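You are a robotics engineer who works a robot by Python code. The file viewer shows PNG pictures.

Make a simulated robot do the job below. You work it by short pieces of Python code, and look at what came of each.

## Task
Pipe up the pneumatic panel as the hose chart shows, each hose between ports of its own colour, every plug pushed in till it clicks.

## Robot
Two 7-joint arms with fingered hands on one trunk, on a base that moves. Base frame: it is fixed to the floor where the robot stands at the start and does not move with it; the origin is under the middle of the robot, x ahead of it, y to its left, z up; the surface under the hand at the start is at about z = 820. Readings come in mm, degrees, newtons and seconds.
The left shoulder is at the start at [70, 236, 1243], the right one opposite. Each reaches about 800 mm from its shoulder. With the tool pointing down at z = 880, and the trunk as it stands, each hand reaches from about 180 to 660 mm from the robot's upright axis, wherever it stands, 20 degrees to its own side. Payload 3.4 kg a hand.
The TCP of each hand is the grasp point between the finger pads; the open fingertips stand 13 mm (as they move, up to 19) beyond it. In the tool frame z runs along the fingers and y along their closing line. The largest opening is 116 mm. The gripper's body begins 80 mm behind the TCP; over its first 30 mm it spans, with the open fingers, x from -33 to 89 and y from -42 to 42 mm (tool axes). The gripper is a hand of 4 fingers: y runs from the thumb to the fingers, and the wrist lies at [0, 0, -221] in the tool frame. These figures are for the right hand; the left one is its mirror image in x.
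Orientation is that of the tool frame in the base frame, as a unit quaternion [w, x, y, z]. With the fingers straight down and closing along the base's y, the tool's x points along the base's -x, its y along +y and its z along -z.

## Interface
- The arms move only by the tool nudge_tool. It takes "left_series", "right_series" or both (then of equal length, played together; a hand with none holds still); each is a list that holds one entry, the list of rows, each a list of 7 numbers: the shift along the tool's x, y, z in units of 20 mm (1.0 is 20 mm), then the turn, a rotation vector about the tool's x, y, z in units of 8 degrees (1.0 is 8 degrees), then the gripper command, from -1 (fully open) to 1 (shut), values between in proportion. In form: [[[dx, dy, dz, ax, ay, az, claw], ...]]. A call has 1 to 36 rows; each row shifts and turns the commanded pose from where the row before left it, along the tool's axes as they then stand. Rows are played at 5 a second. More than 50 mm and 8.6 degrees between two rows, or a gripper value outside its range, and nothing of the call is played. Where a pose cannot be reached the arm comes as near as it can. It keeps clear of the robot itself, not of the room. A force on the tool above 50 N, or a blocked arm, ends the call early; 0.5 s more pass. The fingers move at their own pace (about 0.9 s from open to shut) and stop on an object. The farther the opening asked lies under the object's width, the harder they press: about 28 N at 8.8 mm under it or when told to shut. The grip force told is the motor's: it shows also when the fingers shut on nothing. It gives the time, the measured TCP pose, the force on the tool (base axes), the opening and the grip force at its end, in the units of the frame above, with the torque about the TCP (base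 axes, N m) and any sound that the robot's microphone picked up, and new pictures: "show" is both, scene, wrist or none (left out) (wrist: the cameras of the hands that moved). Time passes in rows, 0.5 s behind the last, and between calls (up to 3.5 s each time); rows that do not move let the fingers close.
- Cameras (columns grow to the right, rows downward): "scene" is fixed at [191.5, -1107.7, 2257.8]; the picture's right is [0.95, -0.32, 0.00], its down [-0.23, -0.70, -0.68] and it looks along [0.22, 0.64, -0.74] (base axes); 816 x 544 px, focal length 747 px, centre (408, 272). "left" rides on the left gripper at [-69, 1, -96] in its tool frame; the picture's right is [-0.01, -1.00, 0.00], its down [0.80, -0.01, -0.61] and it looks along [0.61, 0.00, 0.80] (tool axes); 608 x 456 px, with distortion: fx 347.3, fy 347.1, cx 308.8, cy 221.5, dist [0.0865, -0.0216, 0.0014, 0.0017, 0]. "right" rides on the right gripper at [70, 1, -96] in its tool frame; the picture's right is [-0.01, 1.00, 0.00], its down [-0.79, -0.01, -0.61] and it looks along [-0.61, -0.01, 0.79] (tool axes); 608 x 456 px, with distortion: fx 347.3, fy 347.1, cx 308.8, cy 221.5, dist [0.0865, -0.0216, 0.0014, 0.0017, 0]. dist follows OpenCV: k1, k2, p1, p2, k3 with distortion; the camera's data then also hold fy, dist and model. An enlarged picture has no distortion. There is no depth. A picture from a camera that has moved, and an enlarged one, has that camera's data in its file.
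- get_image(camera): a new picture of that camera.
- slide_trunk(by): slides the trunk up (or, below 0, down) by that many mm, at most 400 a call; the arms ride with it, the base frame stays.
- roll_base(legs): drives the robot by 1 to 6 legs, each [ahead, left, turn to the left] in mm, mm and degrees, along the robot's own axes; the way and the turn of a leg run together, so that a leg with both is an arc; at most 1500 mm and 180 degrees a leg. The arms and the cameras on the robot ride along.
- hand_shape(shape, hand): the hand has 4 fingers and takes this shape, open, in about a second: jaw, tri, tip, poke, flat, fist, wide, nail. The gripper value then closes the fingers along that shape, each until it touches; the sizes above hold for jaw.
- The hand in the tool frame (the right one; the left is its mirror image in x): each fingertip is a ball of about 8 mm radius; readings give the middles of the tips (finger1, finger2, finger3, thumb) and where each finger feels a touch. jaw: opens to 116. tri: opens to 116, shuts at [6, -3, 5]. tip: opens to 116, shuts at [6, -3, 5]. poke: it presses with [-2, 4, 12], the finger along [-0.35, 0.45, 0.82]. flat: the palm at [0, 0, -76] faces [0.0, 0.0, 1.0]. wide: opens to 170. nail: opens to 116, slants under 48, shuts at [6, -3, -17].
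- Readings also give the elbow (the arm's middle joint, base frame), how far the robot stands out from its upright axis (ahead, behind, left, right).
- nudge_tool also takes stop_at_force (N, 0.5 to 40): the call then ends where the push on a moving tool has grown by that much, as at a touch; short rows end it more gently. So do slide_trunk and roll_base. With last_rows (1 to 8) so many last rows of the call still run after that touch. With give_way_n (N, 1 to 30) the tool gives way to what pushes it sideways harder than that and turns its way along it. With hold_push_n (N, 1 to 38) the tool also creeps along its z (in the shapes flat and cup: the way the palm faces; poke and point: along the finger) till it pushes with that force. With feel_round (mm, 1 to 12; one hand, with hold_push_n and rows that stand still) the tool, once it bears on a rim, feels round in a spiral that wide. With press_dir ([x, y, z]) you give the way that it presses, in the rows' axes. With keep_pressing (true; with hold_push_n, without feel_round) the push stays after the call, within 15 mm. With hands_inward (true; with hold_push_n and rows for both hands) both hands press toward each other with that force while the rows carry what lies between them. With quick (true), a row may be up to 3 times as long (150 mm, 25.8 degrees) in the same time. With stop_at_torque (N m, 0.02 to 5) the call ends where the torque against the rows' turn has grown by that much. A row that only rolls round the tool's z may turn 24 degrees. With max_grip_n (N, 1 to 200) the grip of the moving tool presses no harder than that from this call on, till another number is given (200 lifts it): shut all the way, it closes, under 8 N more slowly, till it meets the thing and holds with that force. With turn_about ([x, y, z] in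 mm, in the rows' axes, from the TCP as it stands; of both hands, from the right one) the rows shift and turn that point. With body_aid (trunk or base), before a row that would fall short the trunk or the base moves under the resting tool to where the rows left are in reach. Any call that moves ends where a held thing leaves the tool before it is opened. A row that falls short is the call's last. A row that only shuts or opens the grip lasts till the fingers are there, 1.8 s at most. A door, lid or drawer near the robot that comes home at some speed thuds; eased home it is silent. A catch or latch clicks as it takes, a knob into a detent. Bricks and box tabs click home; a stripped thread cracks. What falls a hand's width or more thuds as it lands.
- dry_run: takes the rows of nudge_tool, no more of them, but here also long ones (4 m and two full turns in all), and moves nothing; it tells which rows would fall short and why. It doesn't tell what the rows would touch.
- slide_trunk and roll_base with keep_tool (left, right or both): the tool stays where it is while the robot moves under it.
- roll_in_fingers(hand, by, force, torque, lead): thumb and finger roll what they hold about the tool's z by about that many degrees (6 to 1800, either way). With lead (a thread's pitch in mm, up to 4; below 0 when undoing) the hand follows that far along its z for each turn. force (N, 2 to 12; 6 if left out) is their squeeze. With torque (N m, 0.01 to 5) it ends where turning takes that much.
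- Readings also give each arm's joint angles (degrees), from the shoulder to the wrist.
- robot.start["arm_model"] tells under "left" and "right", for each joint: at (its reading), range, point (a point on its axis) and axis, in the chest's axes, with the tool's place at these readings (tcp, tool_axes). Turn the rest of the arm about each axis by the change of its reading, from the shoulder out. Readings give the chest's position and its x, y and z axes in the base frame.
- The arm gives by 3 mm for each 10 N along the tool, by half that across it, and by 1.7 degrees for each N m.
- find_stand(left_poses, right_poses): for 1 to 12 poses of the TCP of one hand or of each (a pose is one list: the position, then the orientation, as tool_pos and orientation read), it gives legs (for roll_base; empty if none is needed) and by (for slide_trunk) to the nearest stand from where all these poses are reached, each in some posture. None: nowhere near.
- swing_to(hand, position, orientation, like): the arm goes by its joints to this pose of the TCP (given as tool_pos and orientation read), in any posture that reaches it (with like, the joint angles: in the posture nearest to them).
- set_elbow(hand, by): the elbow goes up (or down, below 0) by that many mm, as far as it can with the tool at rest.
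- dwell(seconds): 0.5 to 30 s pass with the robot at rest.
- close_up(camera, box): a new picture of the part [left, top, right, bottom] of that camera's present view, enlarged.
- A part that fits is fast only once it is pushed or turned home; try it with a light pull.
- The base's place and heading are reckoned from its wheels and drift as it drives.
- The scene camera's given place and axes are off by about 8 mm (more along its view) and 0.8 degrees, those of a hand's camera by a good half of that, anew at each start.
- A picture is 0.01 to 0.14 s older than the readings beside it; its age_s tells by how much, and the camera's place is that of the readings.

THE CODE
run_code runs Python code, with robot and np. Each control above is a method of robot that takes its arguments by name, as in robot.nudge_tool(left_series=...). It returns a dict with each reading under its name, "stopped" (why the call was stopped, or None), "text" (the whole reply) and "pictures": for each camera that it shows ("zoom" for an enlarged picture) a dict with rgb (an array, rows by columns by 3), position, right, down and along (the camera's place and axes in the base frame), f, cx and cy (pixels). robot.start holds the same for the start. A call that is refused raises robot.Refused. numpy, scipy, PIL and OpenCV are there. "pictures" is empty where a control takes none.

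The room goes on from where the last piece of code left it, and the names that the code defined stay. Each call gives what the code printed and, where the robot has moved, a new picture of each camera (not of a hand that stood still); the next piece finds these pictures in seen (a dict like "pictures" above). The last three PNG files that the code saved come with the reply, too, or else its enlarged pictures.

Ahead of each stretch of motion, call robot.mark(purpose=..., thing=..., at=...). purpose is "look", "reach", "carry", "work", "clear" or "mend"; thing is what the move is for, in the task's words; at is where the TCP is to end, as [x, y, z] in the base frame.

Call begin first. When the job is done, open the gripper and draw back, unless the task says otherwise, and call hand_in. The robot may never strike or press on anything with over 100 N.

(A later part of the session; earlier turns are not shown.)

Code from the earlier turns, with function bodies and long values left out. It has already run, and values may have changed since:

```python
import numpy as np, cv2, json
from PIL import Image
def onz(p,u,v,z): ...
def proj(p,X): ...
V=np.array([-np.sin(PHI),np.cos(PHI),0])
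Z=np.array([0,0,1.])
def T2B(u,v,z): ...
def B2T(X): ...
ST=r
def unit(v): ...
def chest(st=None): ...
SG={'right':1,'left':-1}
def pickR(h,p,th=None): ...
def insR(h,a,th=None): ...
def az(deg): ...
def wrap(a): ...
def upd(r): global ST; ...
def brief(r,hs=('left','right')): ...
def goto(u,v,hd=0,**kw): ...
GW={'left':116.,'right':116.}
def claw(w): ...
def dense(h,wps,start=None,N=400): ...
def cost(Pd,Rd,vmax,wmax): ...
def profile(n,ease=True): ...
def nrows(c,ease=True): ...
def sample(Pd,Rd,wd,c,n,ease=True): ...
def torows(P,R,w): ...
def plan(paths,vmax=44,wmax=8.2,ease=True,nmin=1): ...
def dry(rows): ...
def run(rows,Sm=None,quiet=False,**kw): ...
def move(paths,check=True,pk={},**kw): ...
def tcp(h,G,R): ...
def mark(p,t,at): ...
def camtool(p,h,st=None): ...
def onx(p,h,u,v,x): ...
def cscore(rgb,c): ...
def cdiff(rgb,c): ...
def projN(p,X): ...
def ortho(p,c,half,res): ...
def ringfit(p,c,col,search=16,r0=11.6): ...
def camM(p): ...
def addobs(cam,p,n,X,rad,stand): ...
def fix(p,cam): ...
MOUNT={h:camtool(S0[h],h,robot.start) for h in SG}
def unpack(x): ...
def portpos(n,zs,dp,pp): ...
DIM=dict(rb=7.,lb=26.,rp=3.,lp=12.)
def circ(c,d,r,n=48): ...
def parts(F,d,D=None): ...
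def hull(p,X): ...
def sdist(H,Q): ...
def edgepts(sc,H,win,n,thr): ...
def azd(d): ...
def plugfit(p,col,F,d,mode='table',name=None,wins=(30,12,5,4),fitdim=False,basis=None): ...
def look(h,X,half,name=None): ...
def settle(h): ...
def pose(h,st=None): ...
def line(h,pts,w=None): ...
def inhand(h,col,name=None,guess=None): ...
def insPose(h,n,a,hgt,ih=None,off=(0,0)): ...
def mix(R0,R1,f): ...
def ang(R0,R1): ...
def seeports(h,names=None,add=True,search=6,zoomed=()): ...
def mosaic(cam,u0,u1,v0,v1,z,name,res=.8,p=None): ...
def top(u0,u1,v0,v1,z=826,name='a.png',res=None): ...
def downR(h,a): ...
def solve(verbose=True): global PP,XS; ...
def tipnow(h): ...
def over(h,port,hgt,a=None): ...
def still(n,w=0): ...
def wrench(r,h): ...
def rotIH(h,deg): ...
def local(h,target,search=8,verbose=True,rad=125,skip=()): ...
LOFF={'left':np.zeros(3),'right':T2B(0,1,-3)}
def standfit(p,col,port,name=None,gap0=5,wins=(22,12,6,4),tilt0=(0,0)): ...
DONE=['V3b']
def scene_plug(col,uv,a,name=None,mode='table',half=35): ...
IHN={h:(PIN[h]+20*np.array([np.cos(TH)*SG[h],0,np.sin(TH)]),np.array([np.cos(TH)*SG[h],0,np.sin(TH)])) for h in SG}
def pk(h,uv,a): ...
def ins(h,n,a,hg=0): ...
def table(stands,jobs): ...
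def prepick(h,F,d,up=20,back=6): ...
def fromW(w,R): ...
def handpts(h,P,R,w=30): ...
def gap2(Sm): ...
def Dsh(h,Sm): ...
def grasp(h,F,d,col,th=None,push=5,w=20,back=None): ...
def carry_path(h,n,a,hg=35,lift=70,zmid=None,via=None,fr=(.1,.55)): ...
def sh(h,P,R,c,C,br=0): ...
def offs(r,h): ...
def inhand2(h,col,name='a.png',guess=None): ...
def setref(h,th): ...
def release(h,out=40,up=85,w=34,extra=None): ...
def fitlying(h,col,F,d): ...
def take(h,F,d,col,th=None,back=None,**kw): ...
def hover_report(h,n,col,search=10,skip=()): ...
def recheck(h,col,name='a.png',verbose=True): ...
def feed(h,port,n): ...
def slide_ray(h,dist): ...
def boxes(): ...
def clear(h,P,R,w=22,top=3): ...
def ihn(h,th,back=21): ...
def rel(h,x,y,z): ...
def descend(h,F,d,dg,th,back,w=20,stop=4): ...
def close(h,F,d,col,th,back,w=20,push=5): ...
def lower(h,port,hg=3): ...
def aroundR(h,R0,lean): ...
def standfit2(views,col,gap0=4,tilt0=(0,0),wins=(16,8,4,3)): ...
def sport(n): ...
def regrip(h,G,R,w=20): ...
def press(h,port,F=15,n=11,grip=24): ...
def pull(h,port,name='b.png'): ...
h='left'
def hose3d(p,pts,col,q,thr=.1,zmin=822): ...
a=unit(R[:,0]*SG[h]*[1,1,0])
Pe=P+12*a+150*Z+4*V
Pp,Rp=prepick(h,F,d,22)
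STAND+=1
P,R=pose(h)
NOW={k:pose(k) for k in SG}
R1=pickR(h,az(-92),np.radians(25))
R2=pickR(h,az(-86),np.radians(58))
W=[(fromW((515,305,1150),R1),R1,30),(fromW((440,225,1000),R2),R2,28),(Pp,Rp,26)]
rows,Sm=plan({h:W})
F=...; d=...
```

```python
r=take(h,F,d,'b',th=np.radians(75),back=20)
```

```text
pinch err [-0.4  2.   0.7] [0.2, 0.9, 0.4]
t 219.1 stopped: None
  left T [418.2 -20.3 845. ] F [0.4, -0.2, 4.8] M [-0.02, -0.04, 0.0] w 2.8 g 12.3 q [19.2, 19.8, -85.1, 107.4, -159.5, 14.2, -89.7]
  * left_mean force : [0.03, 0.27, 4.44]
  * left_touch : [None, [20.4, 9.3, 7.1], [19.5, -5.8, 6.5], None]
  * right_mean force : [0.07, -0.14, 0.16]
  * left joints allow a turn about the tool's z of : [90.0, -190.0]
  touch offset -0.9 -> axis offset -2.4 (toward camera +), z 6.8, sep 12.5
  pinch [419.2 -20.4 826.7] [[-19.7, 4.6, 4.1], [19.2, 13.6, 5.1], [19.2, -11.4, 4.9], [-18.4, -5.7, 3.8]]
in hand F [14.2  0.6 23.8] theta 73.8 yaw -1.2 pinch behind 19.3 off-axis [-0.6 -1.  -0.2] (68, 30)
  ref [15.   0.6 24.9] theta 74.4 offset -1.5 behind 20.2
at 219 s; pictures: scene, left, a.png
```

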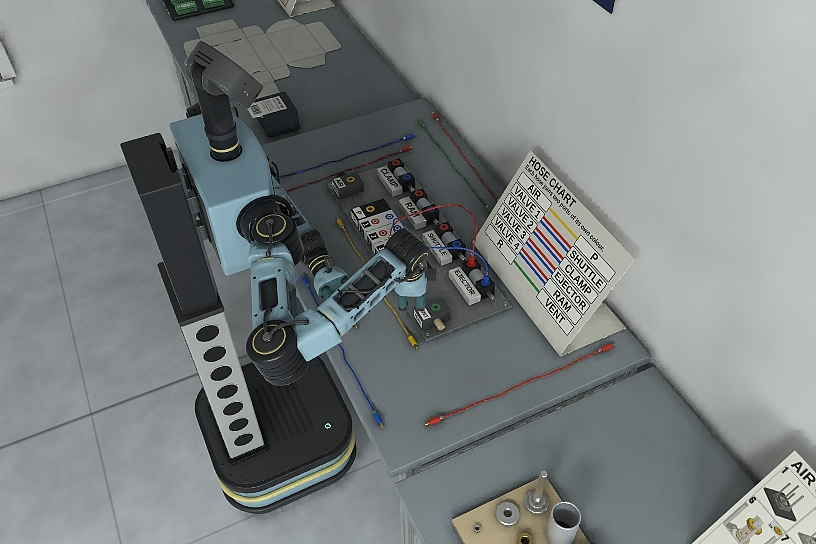

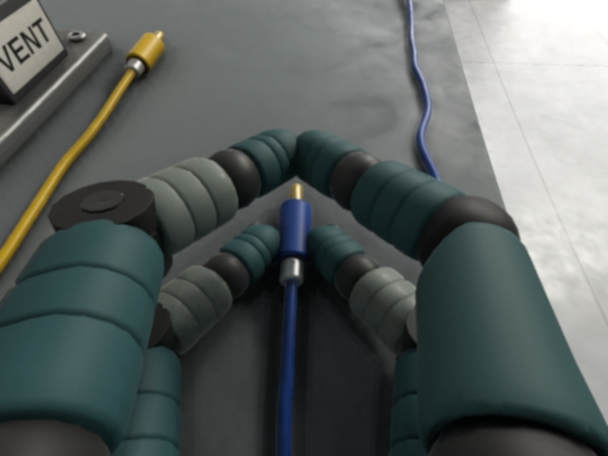

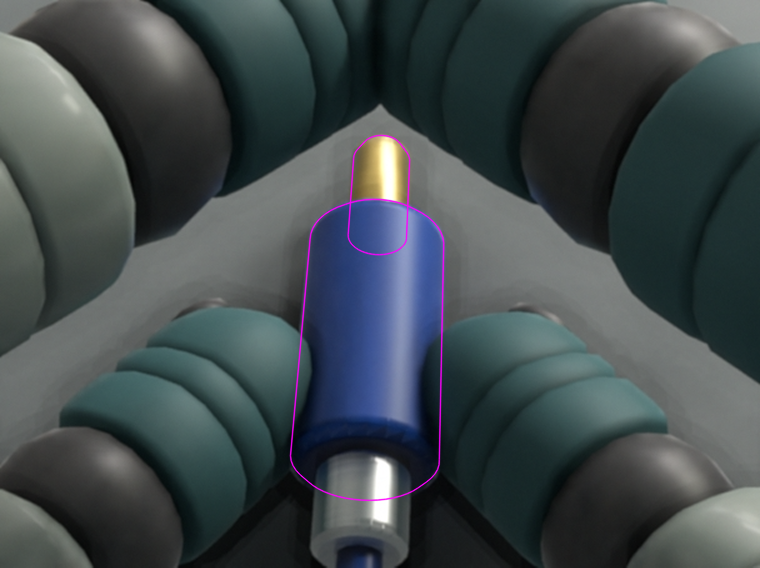

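```python
n='V1b';LOFF[h]=T2B(2,0,-2)
P0,R0=pose(h);Pi,Ri=insPose(h,n,-10,38);Pi=Pi+LOFF[h]
R1=pickR(h,az(-84),np.radians(62));R2=pickR(h,az(-75),np.radians(20))
W=[(P0+T2B(8,10,55),mix(R0,R1,.5)),(fromW((465,250,1040),mix(R1,R2,.3)),mix(R1,R2,.3)),(T2B(560,215,975),R2),(Pi+T2B(-22,2,12),mix(R2,Ri,.75)),(Pi,Ri)]
rows,Sm=plan({h:W},vmax=40,wmax=7.5)
print(Dsh(h,Sm),[clear(h,p_,r_,14,1)[0][:2] for p_,r_ in zip(*Sm[h][:2])],min(gap2(Sm)));print([B2T(p_).round(0).tolist() for p_ in Sm[h][0][::2]])
ok=dry(rows)
```

```text
[390, 371, 339, 323, 311, 303, 294, 285, 282, 287, 306, 323, 341, 360, 379, 398, 418, 439, 460, 480, 496, 504] [(80, 'plate'), (84, 'plate'), (83, 'valves'), (68, 'valves'), (50, 'valves'), (35, 'valves'), (32, 'valves'), (37, 'valves'), (52, 'valves'), (74, 'valves'), (87, 'plugV3r'), (85, 'plugV3r'), (82, 'plugV3r'), (79, 'plugV3r'), (77, 'plugV3r'), (76, 'plugV3b'), (73, 'plugV3b'), (68, 'valves'), (64, 'valves'), (59, 'valves'), (56, 'valves'), (55, 'valves')] 171
[[419.0, -21.0, 846.0], [427.0, -11.0, 901.0], [465.0, 47.0, 898.0], [503.0, 112.0, 903.0], [531.0, 173.0, 942.0], [560.0, 215.0, 975.0], [585.0, 221.0, 972.0], [607.0, 226.0, 965.0], [627.0, 228.0, 956.0], [646.0, 229.0, 947.0], [661.0, 227.0, 939.0]]
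21 rows; every row is in reach
at 219 s; pictures: scene
```

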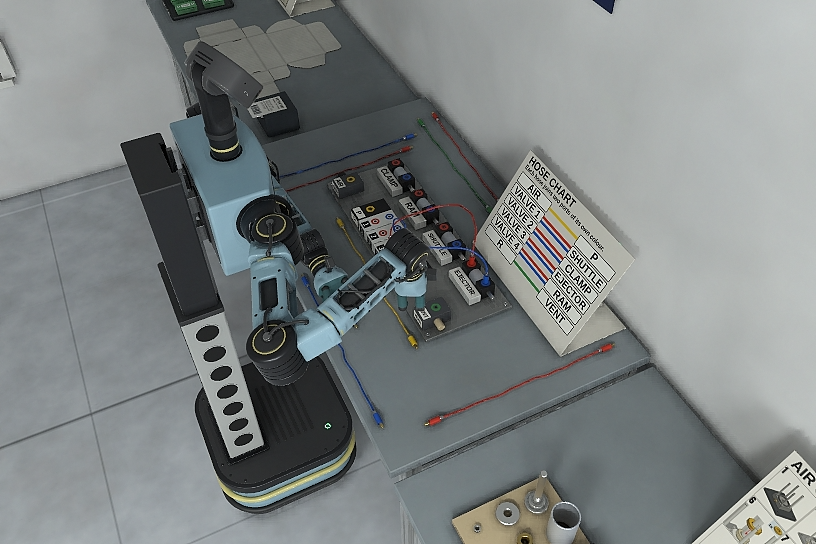

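```python
R15=mix(R1,R2,.4)
W=[(P0+T2B(12,8,55),mix(R0,R1,.5)),(T2B(495,70,960),R15),(T2B(560,180,995),R2),(Pi+T2B(-22,-3,18),mix(R2,Ri,.75)),(Pi,Ri)]
rows,Sm=plan({h:W},vmax=40,wmax=7.5)
print(Dsh(h,Sm),[clear(h,p_,r_,14,1)[0][:2] for p_,r_ in zip(*Sm[h][:2])],min(gap2(Sm)))
if dry(rows):
    mark('carry','blue hose plug to VALVE 1',Pi);r=run(rows,Sm);offs(r,h)
    port=hover_report(h,n,'b');top(330,800,-100,600,826,'b.png')
```

```text
[390, 371, 340, 317, 302, 295, 294, 296, 305, 323, 337, 353, 369, 386, 403, 422, 441, 461, 481, 496, 504] [(80, 'plate'), (82, 'plate'), (79, 'valves'), (78, 'valves'), (80, 'valves'), (77, 'plugV3r'), (75, 'plugV3r'), (73, 'plugV3r'), (81, 'plugV3r'), (88, 'plugV3r'), (89, 'plugV3r'), (85, 'plugV3r'), (82, 'plugV3r'), (79, 'plugV3r'), (77, 'plugV3b'), (73, 'plugV3b'), (70, 'plugV3b'), (68, 'plugV3b'), (62, 'valves'), (57, 'valves'), (55, 'valves')] 160
20 rows; every row is in reach
t 223.7 stopped: None
  left T [663.4 228.3 932.7] F [-0.1, -0.2, -1.3] M [0.0, -0.03, 0.03] w 2.4 g 11.4 q [80.3, 12.1, -82.6, 71.7, -89.1, 103.2, -39.6]
  * left_touch : [None, [18.4, 7.4, 5.1], [18.6, -6.1, 4.8], None]
  * left joints allow a turn about the tool's z of : [130.0, -210.0]
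  err left [-1.5  3.  -5.8] 0.7
  touch offset 0.5 -> axis offset 1.2 (toward camera +), z 4.9, sep 11.7
  recheck: pitch -4.3 lateral -0.3 yaw 0.9 axial 0.2 65 33
  local shift [ 1.7  0.5 -2.3] rot [-0. -0.  0.] [('V1b', 30, 0.1, 11.35), ('V2b', 72, 0.0, 11.41)]
  port - tip [ -1.2  -2.4 -32.3] dir [  6.5  -0.  -99.8]
at 224 s; pictures: scene, left, a.png, b.png
```

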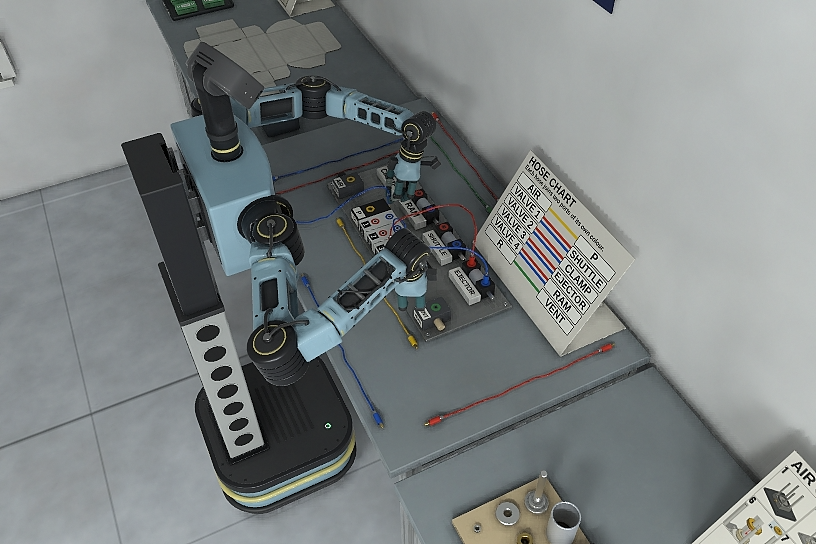

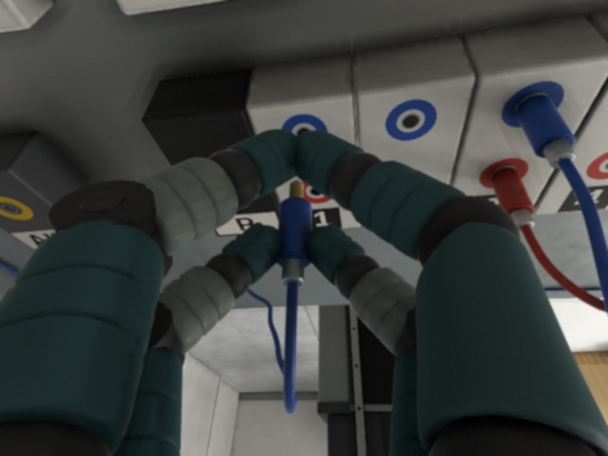

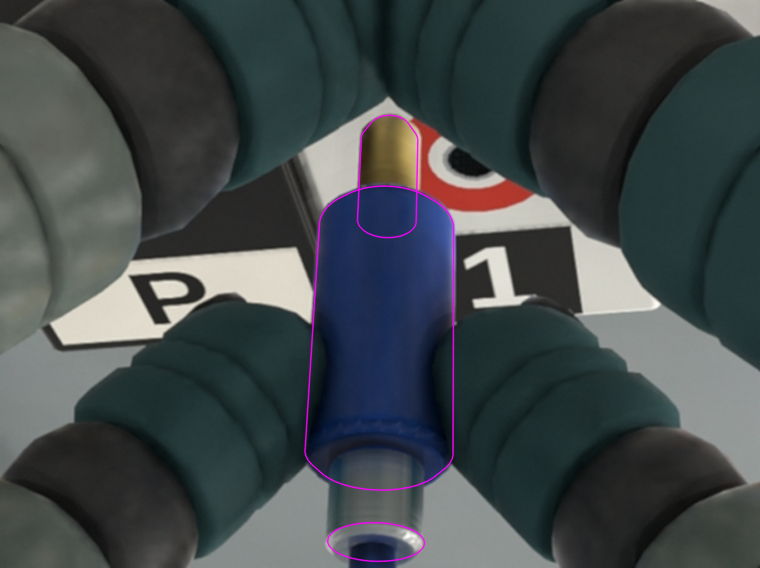

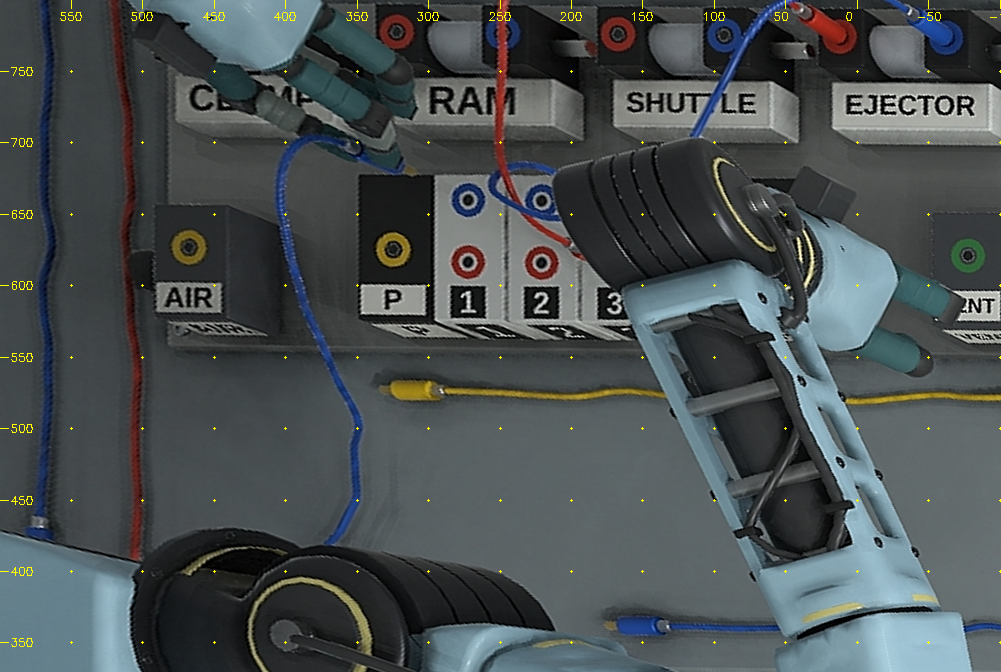

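```python
slide_ray(h,-1.)
def xcheck(h,n,col,port,name='b.png'):
    """pin's tip against the hole, from the scene camera (relative to the port's ring in the same picture)"""
    qs=look('scene',PP[n]+10*Z,26);sp_=sport(n);tip,d_=tipnow(h);off=sp_-port
    im=qs['rgb'].copy();im=cv2.resize(im,None,fx=1.25,fy=1.25,interpolation=cv2.INTER_CUBIC)
    B,Pn=parts(tip-DIM['lp']*d_+off,d_)
    for H in(hull(qs,B),hull(qs,Pn),hull(qs,circ(sp_,Z,11.4))):cv2.polylines(im,[np.round((H+.5)*1.25*16-8).astype(np.int32)],True,(255,0,255),1,cv2.LINE_AA,4)
    Image.fromarray(im).save(name)
    q=look(h,port+10*Z,22);im=cv2.resize(q['rgb'],None,fx=1.25,fy=1.25,interpolation=cv2.INTER_CUBIC);B,Pn=parts(tip-DIM['lp']*d_,d_)
    for H in(hull(q,B),hull(q,Pn),hull(q,circ(port,Z,11.4)),hull(q,circ(port,Z,3.2))):cv2.polylines(im,[np.round((H+.5)*1.25*16-8).astype(np.int32)],True,(255,0,255),1,cv2.LINE_AA,4)
    Image.fromarray(im).save('a.png')
r=lower(h,port,5);xcheck(h,n,'b',port)
```

```text
err left [-1.2  1.2 -1.6] 0.4
  port - tip [ 1.1 -1.  -3.3] [0.5, -0.6, -0.1]
at 226 s; pictures: scene, left, b.png, a.png
```

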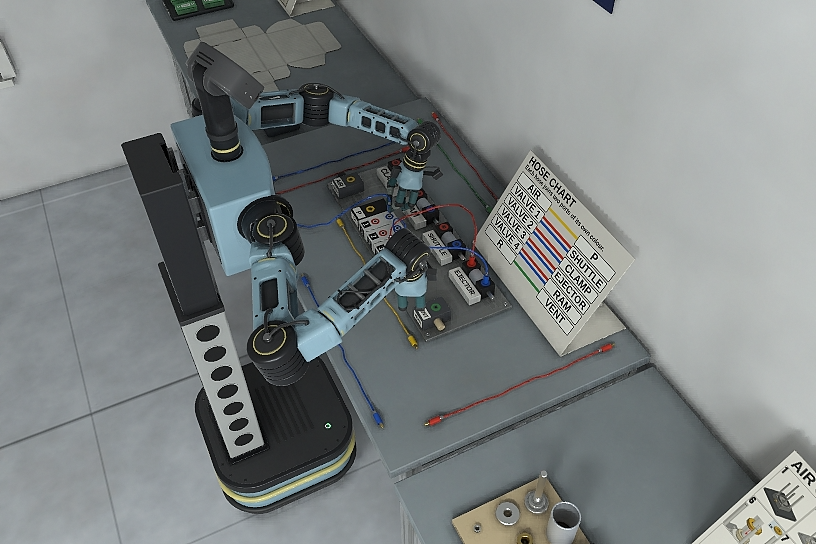

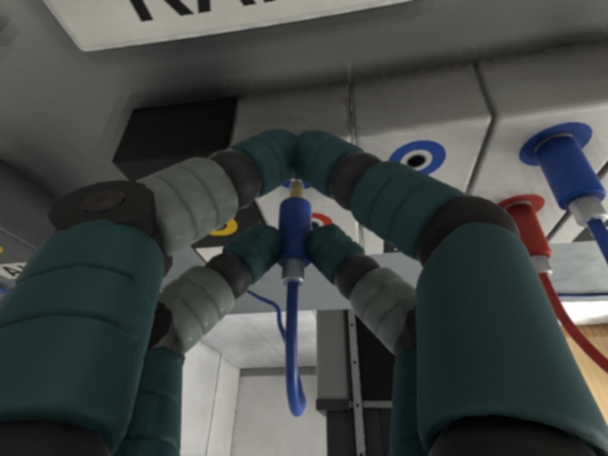

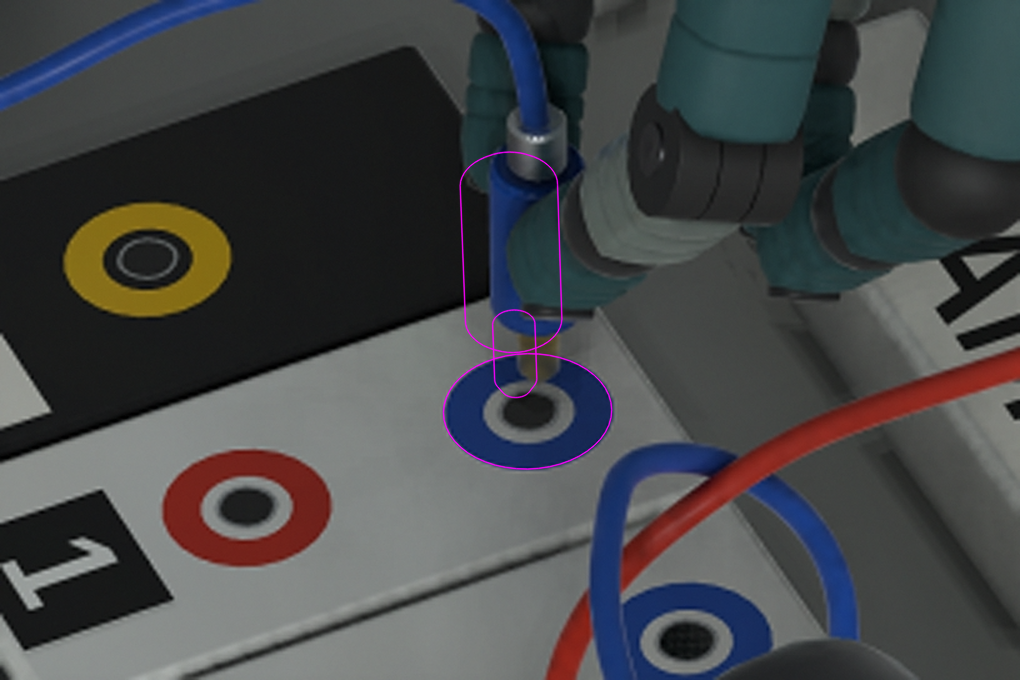

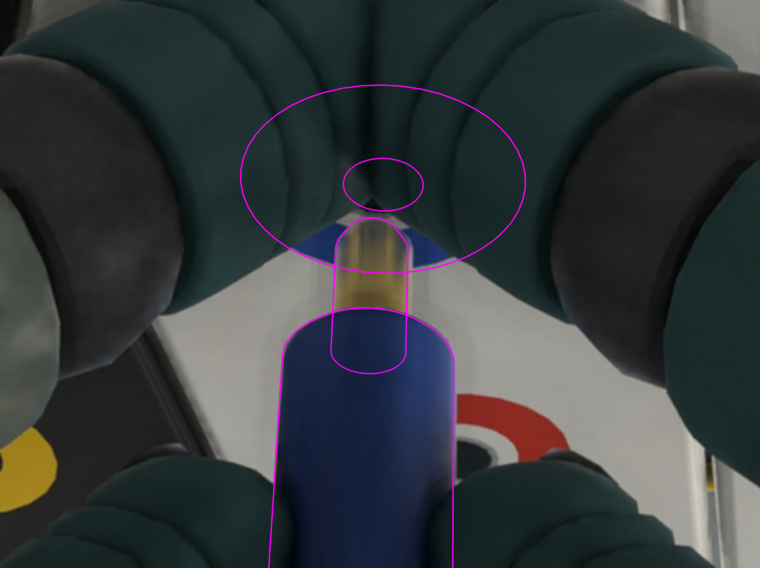

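```python
def slidefit(h,n,col,port,apply=True):
    qs=look('scene',PP[n]+10*Z,26);sp_=sport(n);tip,d_=tipnow(h);off=sp_-port;P,R=pose(h)
    w=unit(tip-12*d_-(P+R@MOUNT[h][0]))
    sb=np.clip(cscore(qs['rgb'],col),0,.2);sy=np.clip(cscore(qs['rgb'],'y'),0,.1)
    def mask(H):
        m=np.zeros(sb.shape,np.uint8);cv2.fillConvexPoly(m,np.round(H*16).astype(np.int32),255,cv2.LINE_AA,4);return m/255.
    ring=mask(hull(qs,circ(sp_,Z,12.2)));sb=sb*(1-ring)
    ss=np.arange(-9,5.01,.25);sc=[]
    for s_ in ss:
        B,Pn=parts(tip-DIM['lp']*d_+off+s_*w,d_);mb=mask(hull(qs,B));mp=mask(hull(qs,Pn))
        sc.append((sb*mb).sum()+(2*(sy*mp*(1-mb)*(1-ring if col=='y' else 1)).sum()))
    sc=np.array(sc);good=ss[sc>=sc.max()*.985];s_=good.mean();print('  slide %.1f (range %.1f..%.1f)'%(s_,good.min(),good.max()))
    if apply:slide_ray(h,s_);print('  port - tip',B2T(port-tipnow(h)[0]))
    xcheck(h,n,col,port);return s_
slidefit(h,n,'b',port)
```

```text
slide -4.0 (range -4.2..-3.8)
  port - tip [-1.9 -0.5 -5.9]
at 226 s; pictures: b.png, a.png
```

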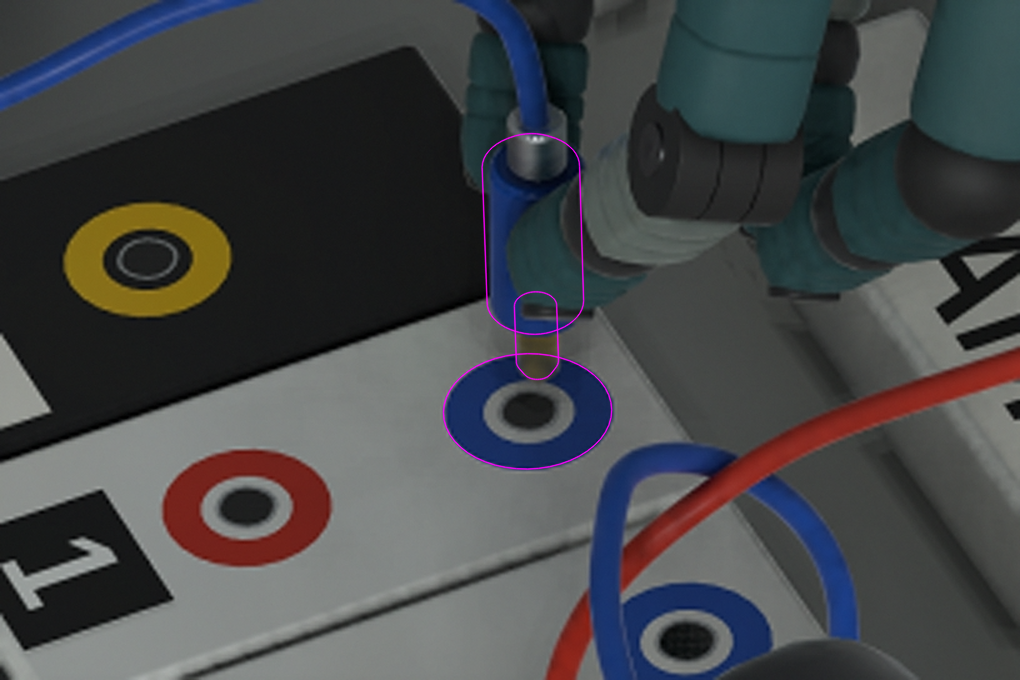

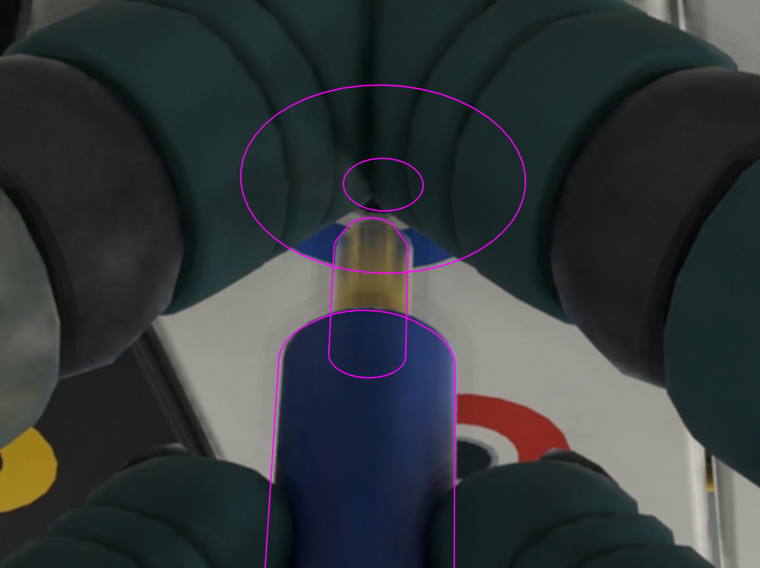

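```python
port=port+.4*V
r,dep=feed(h,port,n);xcheck(h,n,'b',port)
```

```text
t 227.4 stopped: None
  left T [663.  226.3 891.1] F [-1.0, 0.4, 4.0] M [-0.02, 0.07, 0.0] w 2.9 g 19.9 q [76.6, 9.0, -84.8, 64.2, -89.7, 101.2, -44.0]
  * left_touch : [None, [19.0, 7.0, 4.4], [19.5, -5.6, 4.1], None]
  * left joints allow a turn about the tool's z of : [120.0, -210.0]
  touch offset -0.2 -> axis offset -0.6 (toward camera +), z 4.2, sep 10.9
  tip - port [ 2.4 -1.1 -5. ]
at 227 s; pictures: scene, left, b.png, a.png
```

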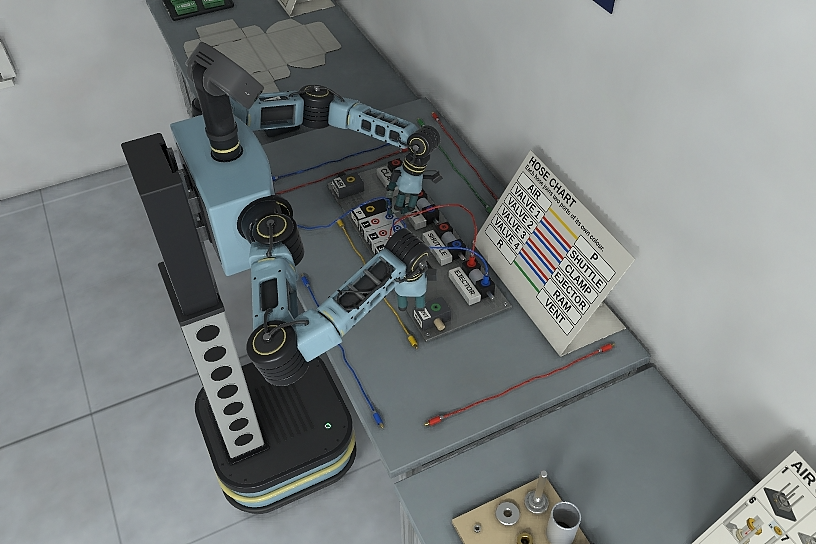

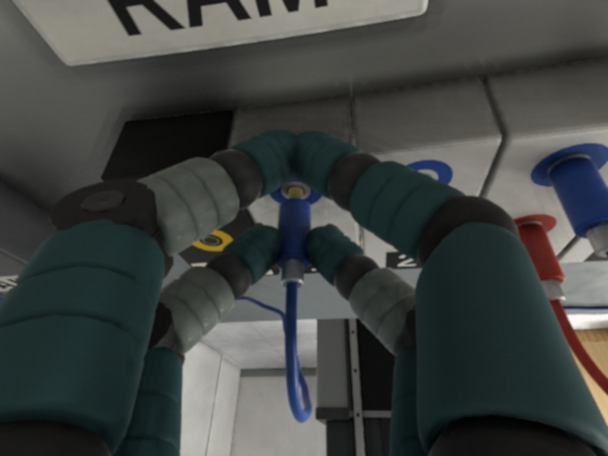

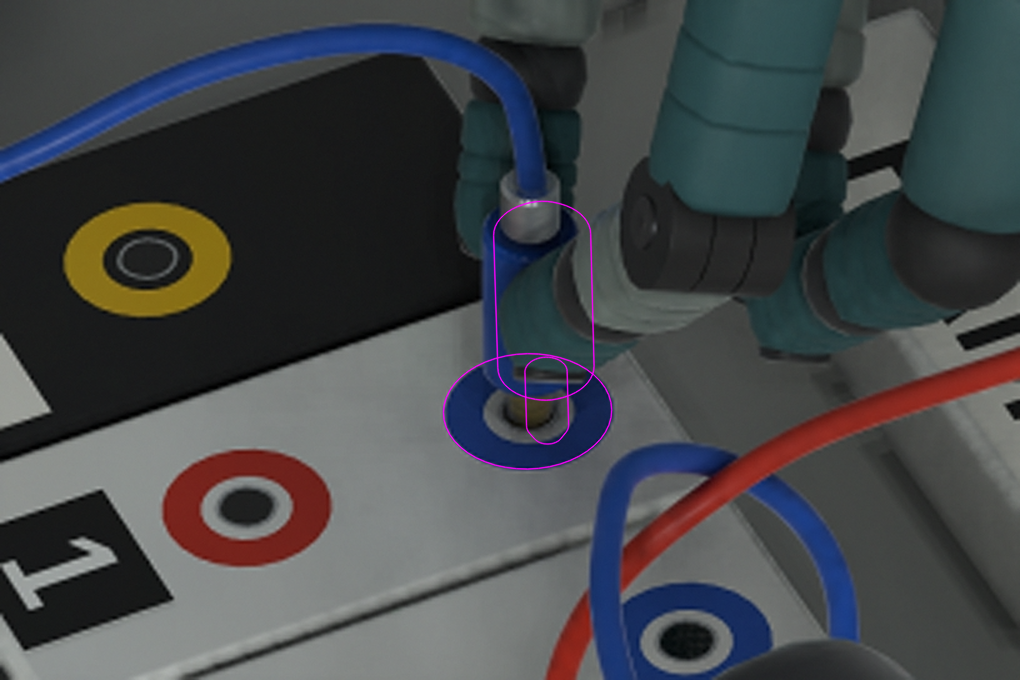

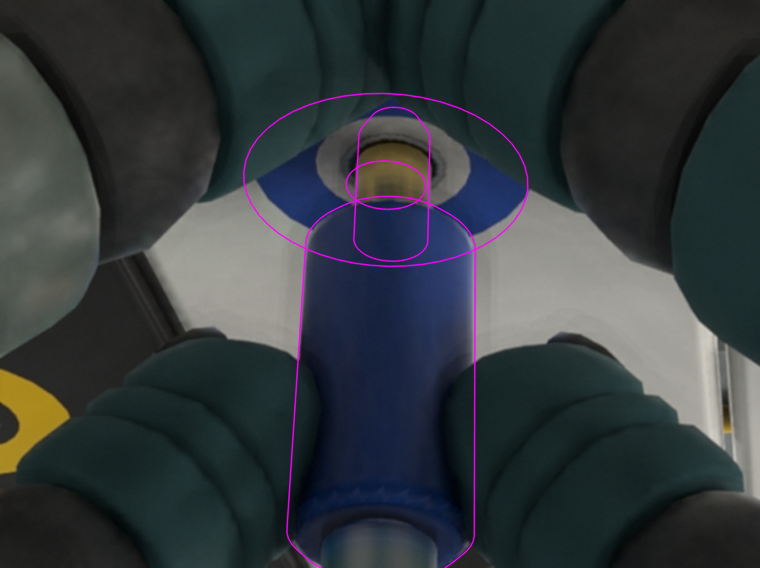

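```python
r=press(h,port)
```

```text
t 229.9 stopped: None
  left T [661.9 227.2 882.1] F [1.4, 1.0, 10.8] M [-0.01, 0.22, -0.02] w 2.4 g 23.7 q [75.9, 8.8, -85.3, 63.5, -90.1, 100.5, -44.5]
  * left_mean force : [0.21, 0.3, 8.57]
  * left_touch : [None, [19.4, 7.1, 5.4], [19.4, -5.9, 4.5], None]
  * right_mean force : [-0.01, 0.01, 0.06]
  * left joints allow a turn about the tool's z of : [120.0, -210.0]
  * heard : snap
  touch offset -0.4 -> axis offset -1.0 (toward camera +), z 5.0, sep 10.6
  tip - port [  1.   -0.5 -13.9]
at 230 s; pictures: scene, left, a.png
```

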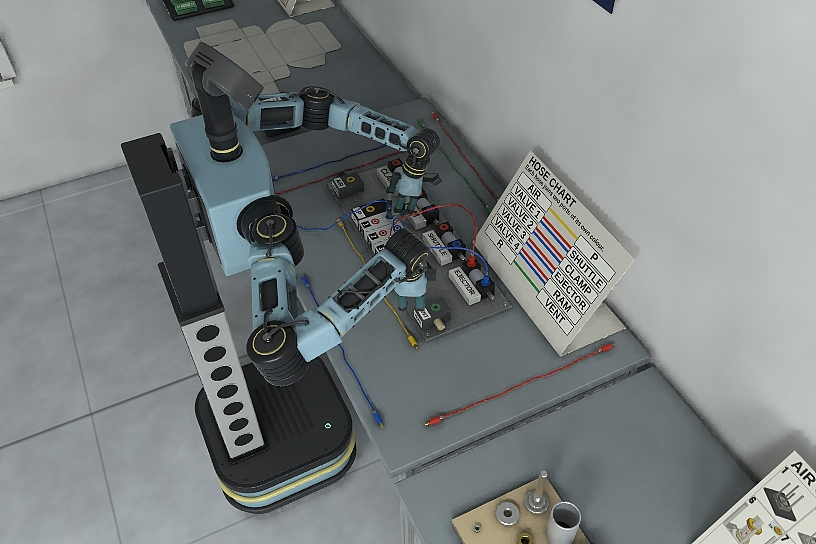

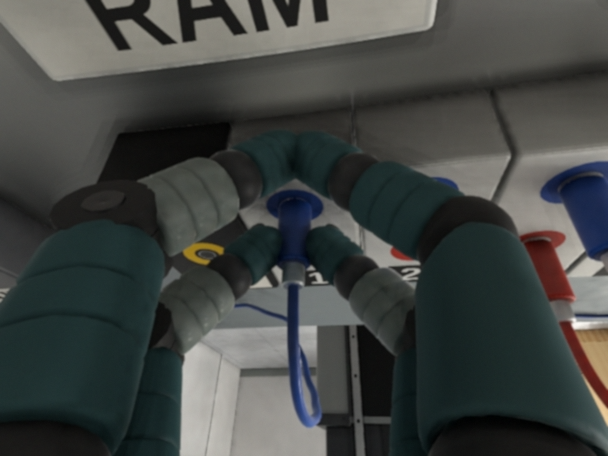

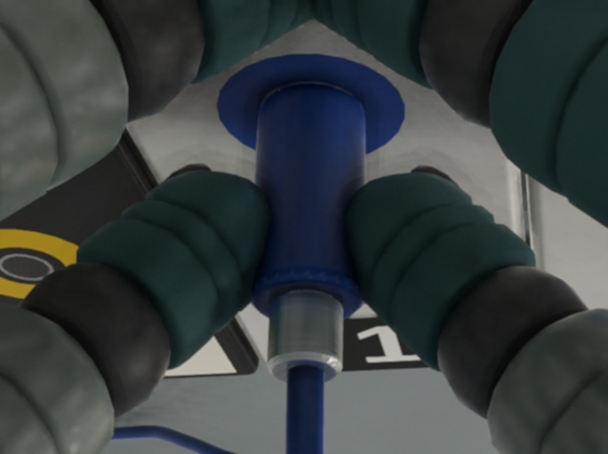

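```python
r=pull(h,port,'a.png');DONE.append(n)
pl_=fix(robot.get_image(camera='left')['pictures']['left'],'left')
print(proj(pl_,T2B(390,420,826)),B2T(onz(pl_,240,306,823)),B2T(onz(pl_,282,316,823)))
top(330,700,150,600,826,'b.png')
```

```text
pull: [-0.42, 0.25, -2.7] [0.6, 0.1, -4.7] None tip - port [  0.5   0.9 -11.8]
[177.1 321.8] [419.1 337.5 823. ] [381.6 301.6 823. ]
at 231 s; pictures: scene, a.png, b.png
```

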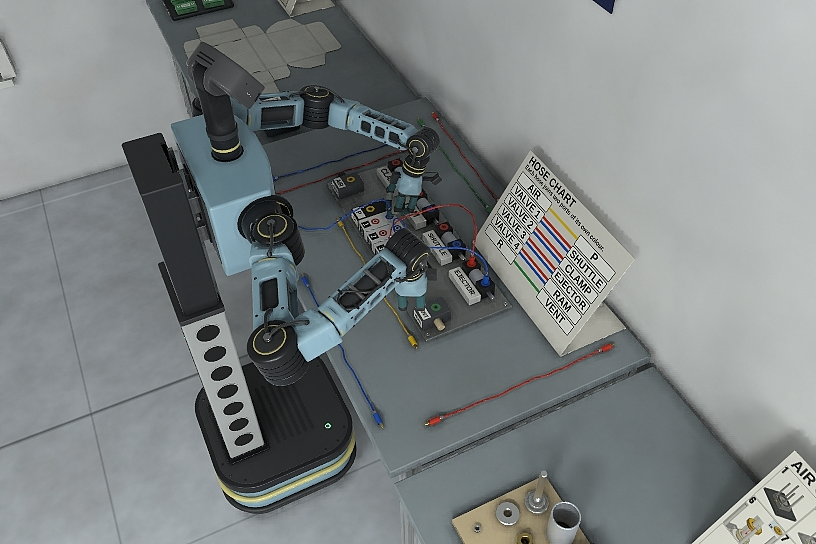

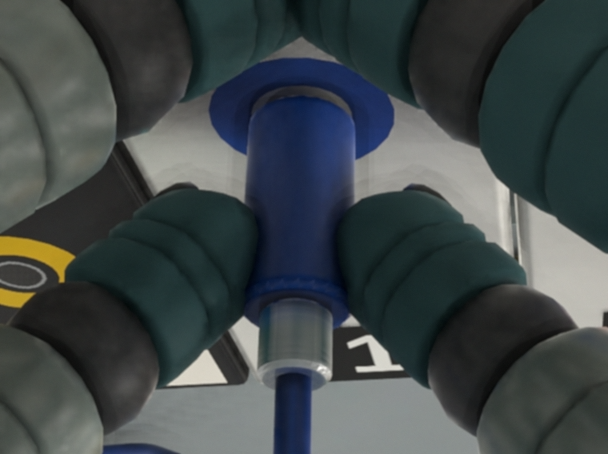

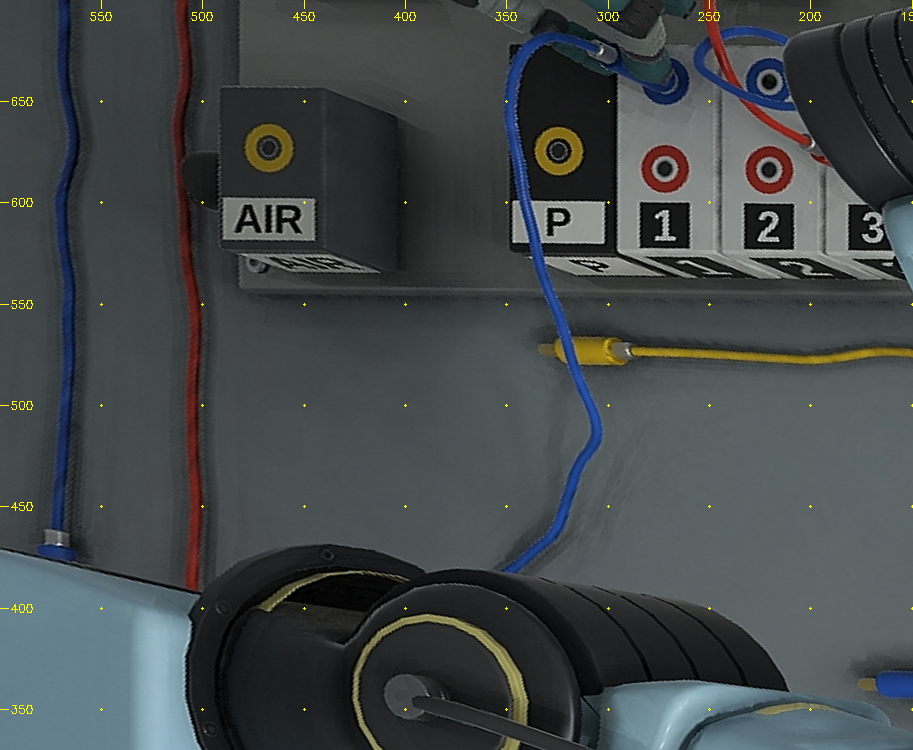

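```python
def retreat(h,W,w0=24,check=True,other=None,**kw):
    P,R=pose(h);a=unit(R[:,0]*SG[h]*[1,1,0]);lean=np.arccos(-R[2,2])
    W=[(P+4*a+10*Z,R,30),(P+(8+60*np.tan(lean))*a+60*Z,R,32)]+W
    g=GW[h];GW[h]=w0;paths={h:W}
    if other:paths.update(other)
    rows,Sm=plan(paths,**kw);GW[h]=g
    for k in rows:rows[k]=still(1,w0 if k==h else GW[k])+rows[k]
    global NOW
    NOW={k:pose(k) for k in SG}
    for k in paths:print(k,'D',min(Dsh(k,Sm)),max(Dsh(k,Sm)),'clear',sorted([clear(k,p_,r_,30,1)[0][:2] for p_,r_ in zip(Sm[k][0][3:],Sm[k][1][3:])])[:2])
    print('gap',min(gap2(Sm)))
    return rows,Sm
Rl=insR(h,az(-8),np.radians(76));Pl=T2B(660,440,1040)
rows,Sm=retreat(h,[(T2B(685,290,1010),Rl,32),(Pl,Rl,32)])
if dry(rows):
    mark('clear','blue hose plug at VALVE 1',Pl);r=run(rows,Sm)
    q=look(h,T2B(390,410,826),70,'a.png')
```

```text
left D 449 538 clear [(65, 'plugV1b'), (91, 'plugV1b')]
gap 336
10 rows; every row is in reach
t 234.7 stopped: None
  left T [ 662.9  437.5 1044.4] F [0.2, 0.4, 0.5] M [-0.01, -0.02, -0.01] w 32.0 g 0.0 q [100.6, 47.2, -92.0, 89.3, -74.5, 107.7, -54.1]
  * left joints allow a turn about the tool's z of : [120.0, -230.0]
  err left [ 2.4 -2.9  3.1] 0.6
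at 235 s; pictures: scene, left, a.png
```

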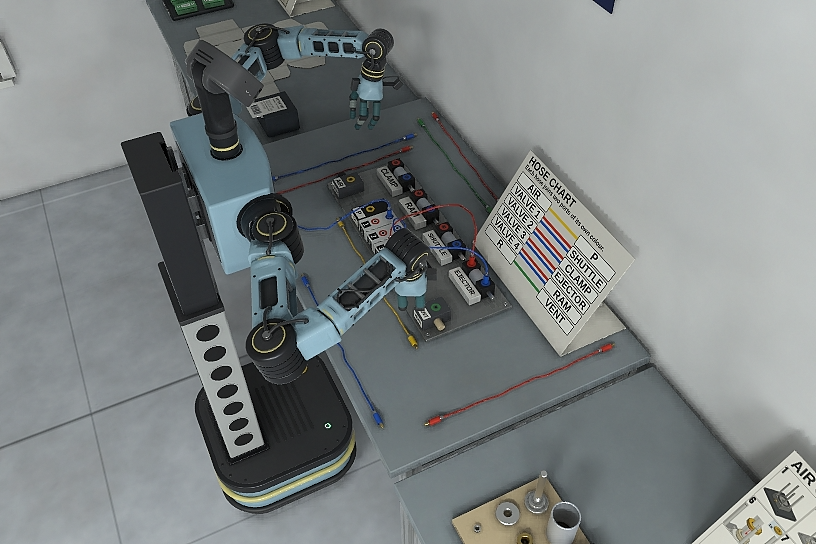

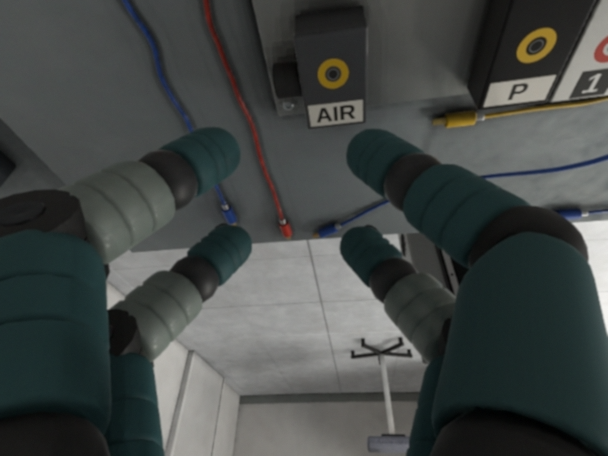

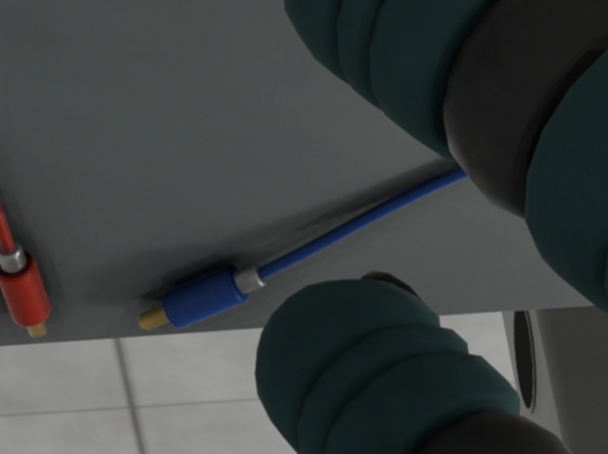

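```python
Fa=onz(q,172,312,826.5);Fb=onz(q,240,283,826.5);d=unit(Fa-Fb);print(B2T(Fa),azd(d))
F,d,n_=plugfit(q,'b',Fa,d,'table','a.png',wins=(15,8,4));print(B2T(F),azd(d),n_)
print('edge',B2T(onz(q,100,340,820)),B2T(onz(q,500,312,820)))
c,C=chest()
for a_ in(azd(d),azd(d)-8,azd(d)-15):
    R=pickR('right',az(a_),np.radians(74));P=tcp('right',F-20*d,R);print(a_,sh('right',P,R,c,C),clear('right',P,R),B2T(P-221*R[:,2]))
top(330,800,0,600,826,'b.png')
```

```text
[353.9 456.  826.5] 118.85839789295842
[354.8 456.  826.5] 117.75351317162006 (60, 32)
edge [332.  483.2 820. ] [330.5 347.  820. ]
117.75351317162006 20/29 [(52, 'valves', 52), (68, 'plate', 52), (114, 'AIR', 41)] [462.9 250.7 907.1]
109.75351317162006 24/32 [(77, 'valves', 52), (89, 'plate', 52), (128, 'AIR', 24)] [435.8 238.8 907.1]
102.75351317162006 34/34 [(101, 'valves', 52), (110, 'plate', 52), (130, 'AIR', 24)] [410.9 231.6 907.1]
at 235 s; pictures: a.png, b.png
```

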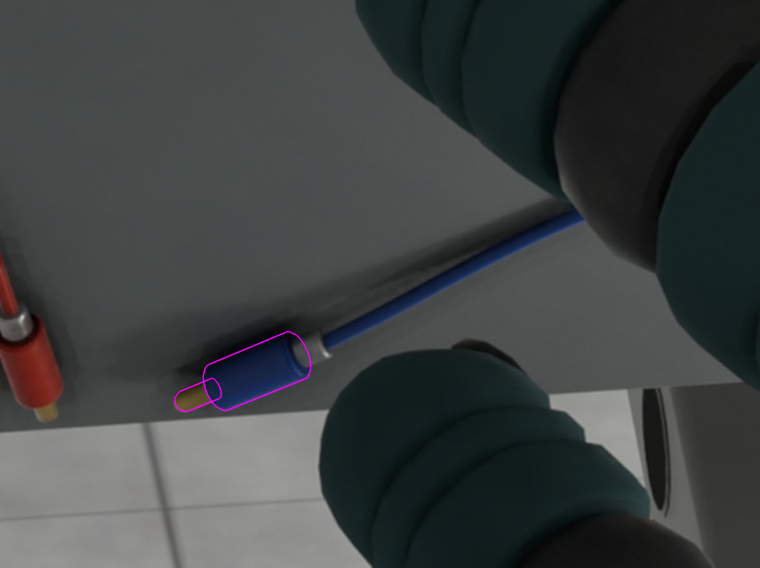

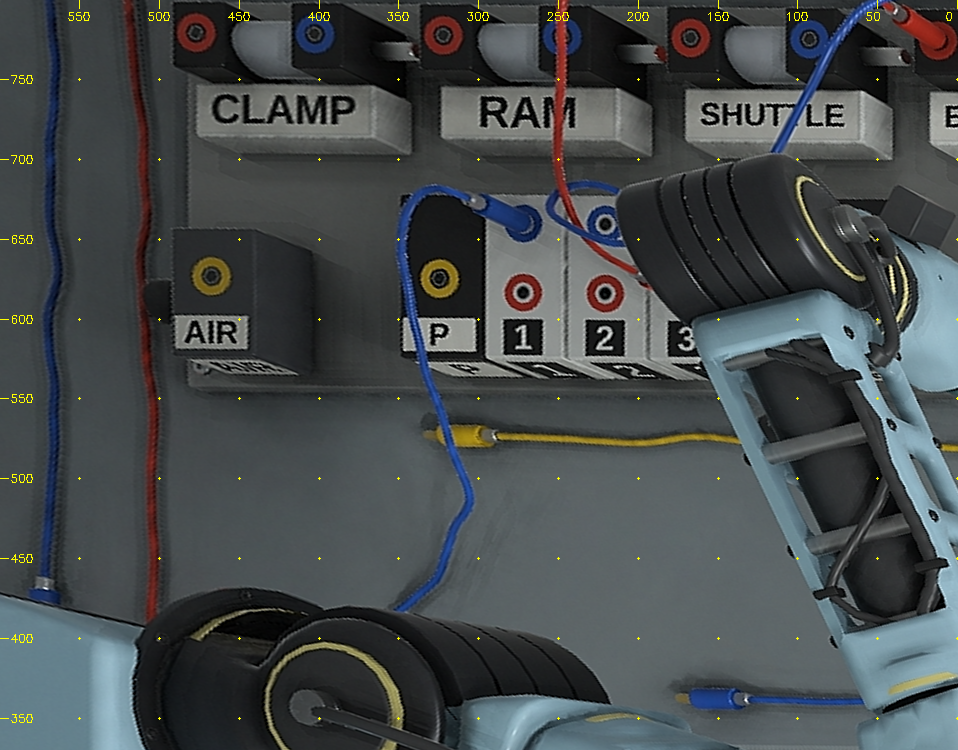

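```python
pl_=fix(robot.get_image(camera='left')['pictures']['left'],'left');qs=look('scene',T2B(520,290,870),130)
hose3d(pl_,[(385,202),(485,176),(520,173),(560,168),(600,159)],'b',qs,zmin=815)
h='right';dg=az(108);th=np.radians(74)
Rp=pickR(h,dg,th);Pp=tcp(h,F-20*d-6*dg+23*Z,Rp)
P,R=pose(h);print('now',B2T(P),B2T(P-221*R[:,2]),azd(R[:,0]),B2T(R[:,2])*100,ST['right_joint angles'])
R1=pickR(h,az(125),np.radians(35));R2=pickR(h,az(108),np.radians(62))
W=[(fromW((470,60,1160),R1),R1,28),(fromW((430,205,1020),R2),R2,28),(Pp,Rp,26)]
rows,Sm=plan({h:W});NOW={k:pose(k) for k in SG}
print(Dsh(h,Sm),[clear(h,p_,r_,30,1)[0][:2] for p_,r_ in zip(*Sm[h][:2])],min(gap2(Sm)));print([B2T(p_).round(0).tolist() for p_ in Sm[h][0][::2]]);dry(rows)
for a_ in(-100,-60,-30,0,30,60,90,130,180):
    Pi,Ri=insPose(h,'SHb',a_,0,IHN[h]);print(a_,sh(h,Pi,Ri,c,C),clear(h,Pi-12*Z,Ri))
```

```text
(385, 202) []
(485, 176) [[473.0, 276.0, 857.0]]
(520, 173) [[499.0, 260.0, 881.0]]
(560, 168) [[526.0, 248.0, 905.0]]
(600, 159) [[548.0, 238.0, 922.0]]
now [ 516.5 -174.9 1034.4] [ 473.7 -236.9 1242.2] 149.6184502491754 [ 19.4  28.  -94. ] [95.6, 115.5, -82.3, 133.2, 108.8, -84.8, -41.1]
[285, 270, 246, 225, 209, 198, 195, 199, 210, 228, 239, 254, 273, 296, 323, 357, 391, 411] [(165, 'VENT'), (157, 'VENT'), (152, 'VENT'), (155, 'VENT'), (158, 'valves'), (154, 'valves'), (154, 'valves'), (155, 'valves'), (151, 'plugV3r'), (148, 'valves'), (143, 'valves'), (139, 'valves'), (135, 'valves'), (131, 'valves'), (132, 'valves'), (125, 'AIR'), (103, 'valves'), (90, 'valves')] 214
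[[517.0, -175.0, 1034.0], [488.0, -116.0, 1028.0], [455.0, -38.0, 1017.0], [428.0, 41.0, 1003.0], [406.0, 122.0, 988.0], [391.0, 204.0, 971.0], [380.0, 287.0, 953.0], [372.0, 367.0, 928.0], [367.0, 423.0, 883.0]]
17 rows; right hand would fall short: row 3, 4, 5, 6, 7, 8, 9, 10, 11, 12, 13 (row 3: joint 4 at its end (1 is at the shoulder); short by 21.0 mm and 2.0 degrees; another posture of the arm reaches the last pose; with body_aid the robot looks for a place from which the rows are in reach)
-100 47/40 [(12, 'SH', 0), (16, 'EJ', 9), (17, 'SHbarrel', 18)]
-60 38/4 [(2, 'plugEJr', 5), (11, 'SH', 9), (14, 'EJ', 1)]
-30 29/29 [(-4, 'chart', 0), (3, 'plugEJr', 6), (13, 'SH', 0)]
0 x(580) [(-19, 'chart', 0), (12, 'SH', 9), (16, 'SHbarrel', 9)]
30 17/17 [(7, 'SHbarrel', 9), (13, 'SH', 9), (15, 'SH', 11)]
60 25/25 [(6, 'SHbarrel', 9), (10, 'SH', 9), (11, 'SH', 0)]
90 29/29 [(7, 'SHbarrel', 0), (13, 'SH', 18), (14, 'SH', 0)]
130 16/35 [(6, 'SHbarrel', 0), (11, 'SH', 1), (13, 'SH', 18)]
180 26/43 [(12, 'SH', 0), (16, 'SHlabel', 0), (17, 'SHbarrel', 18)]
at 235 s; pictures: scene, 1235_zoom.png
```

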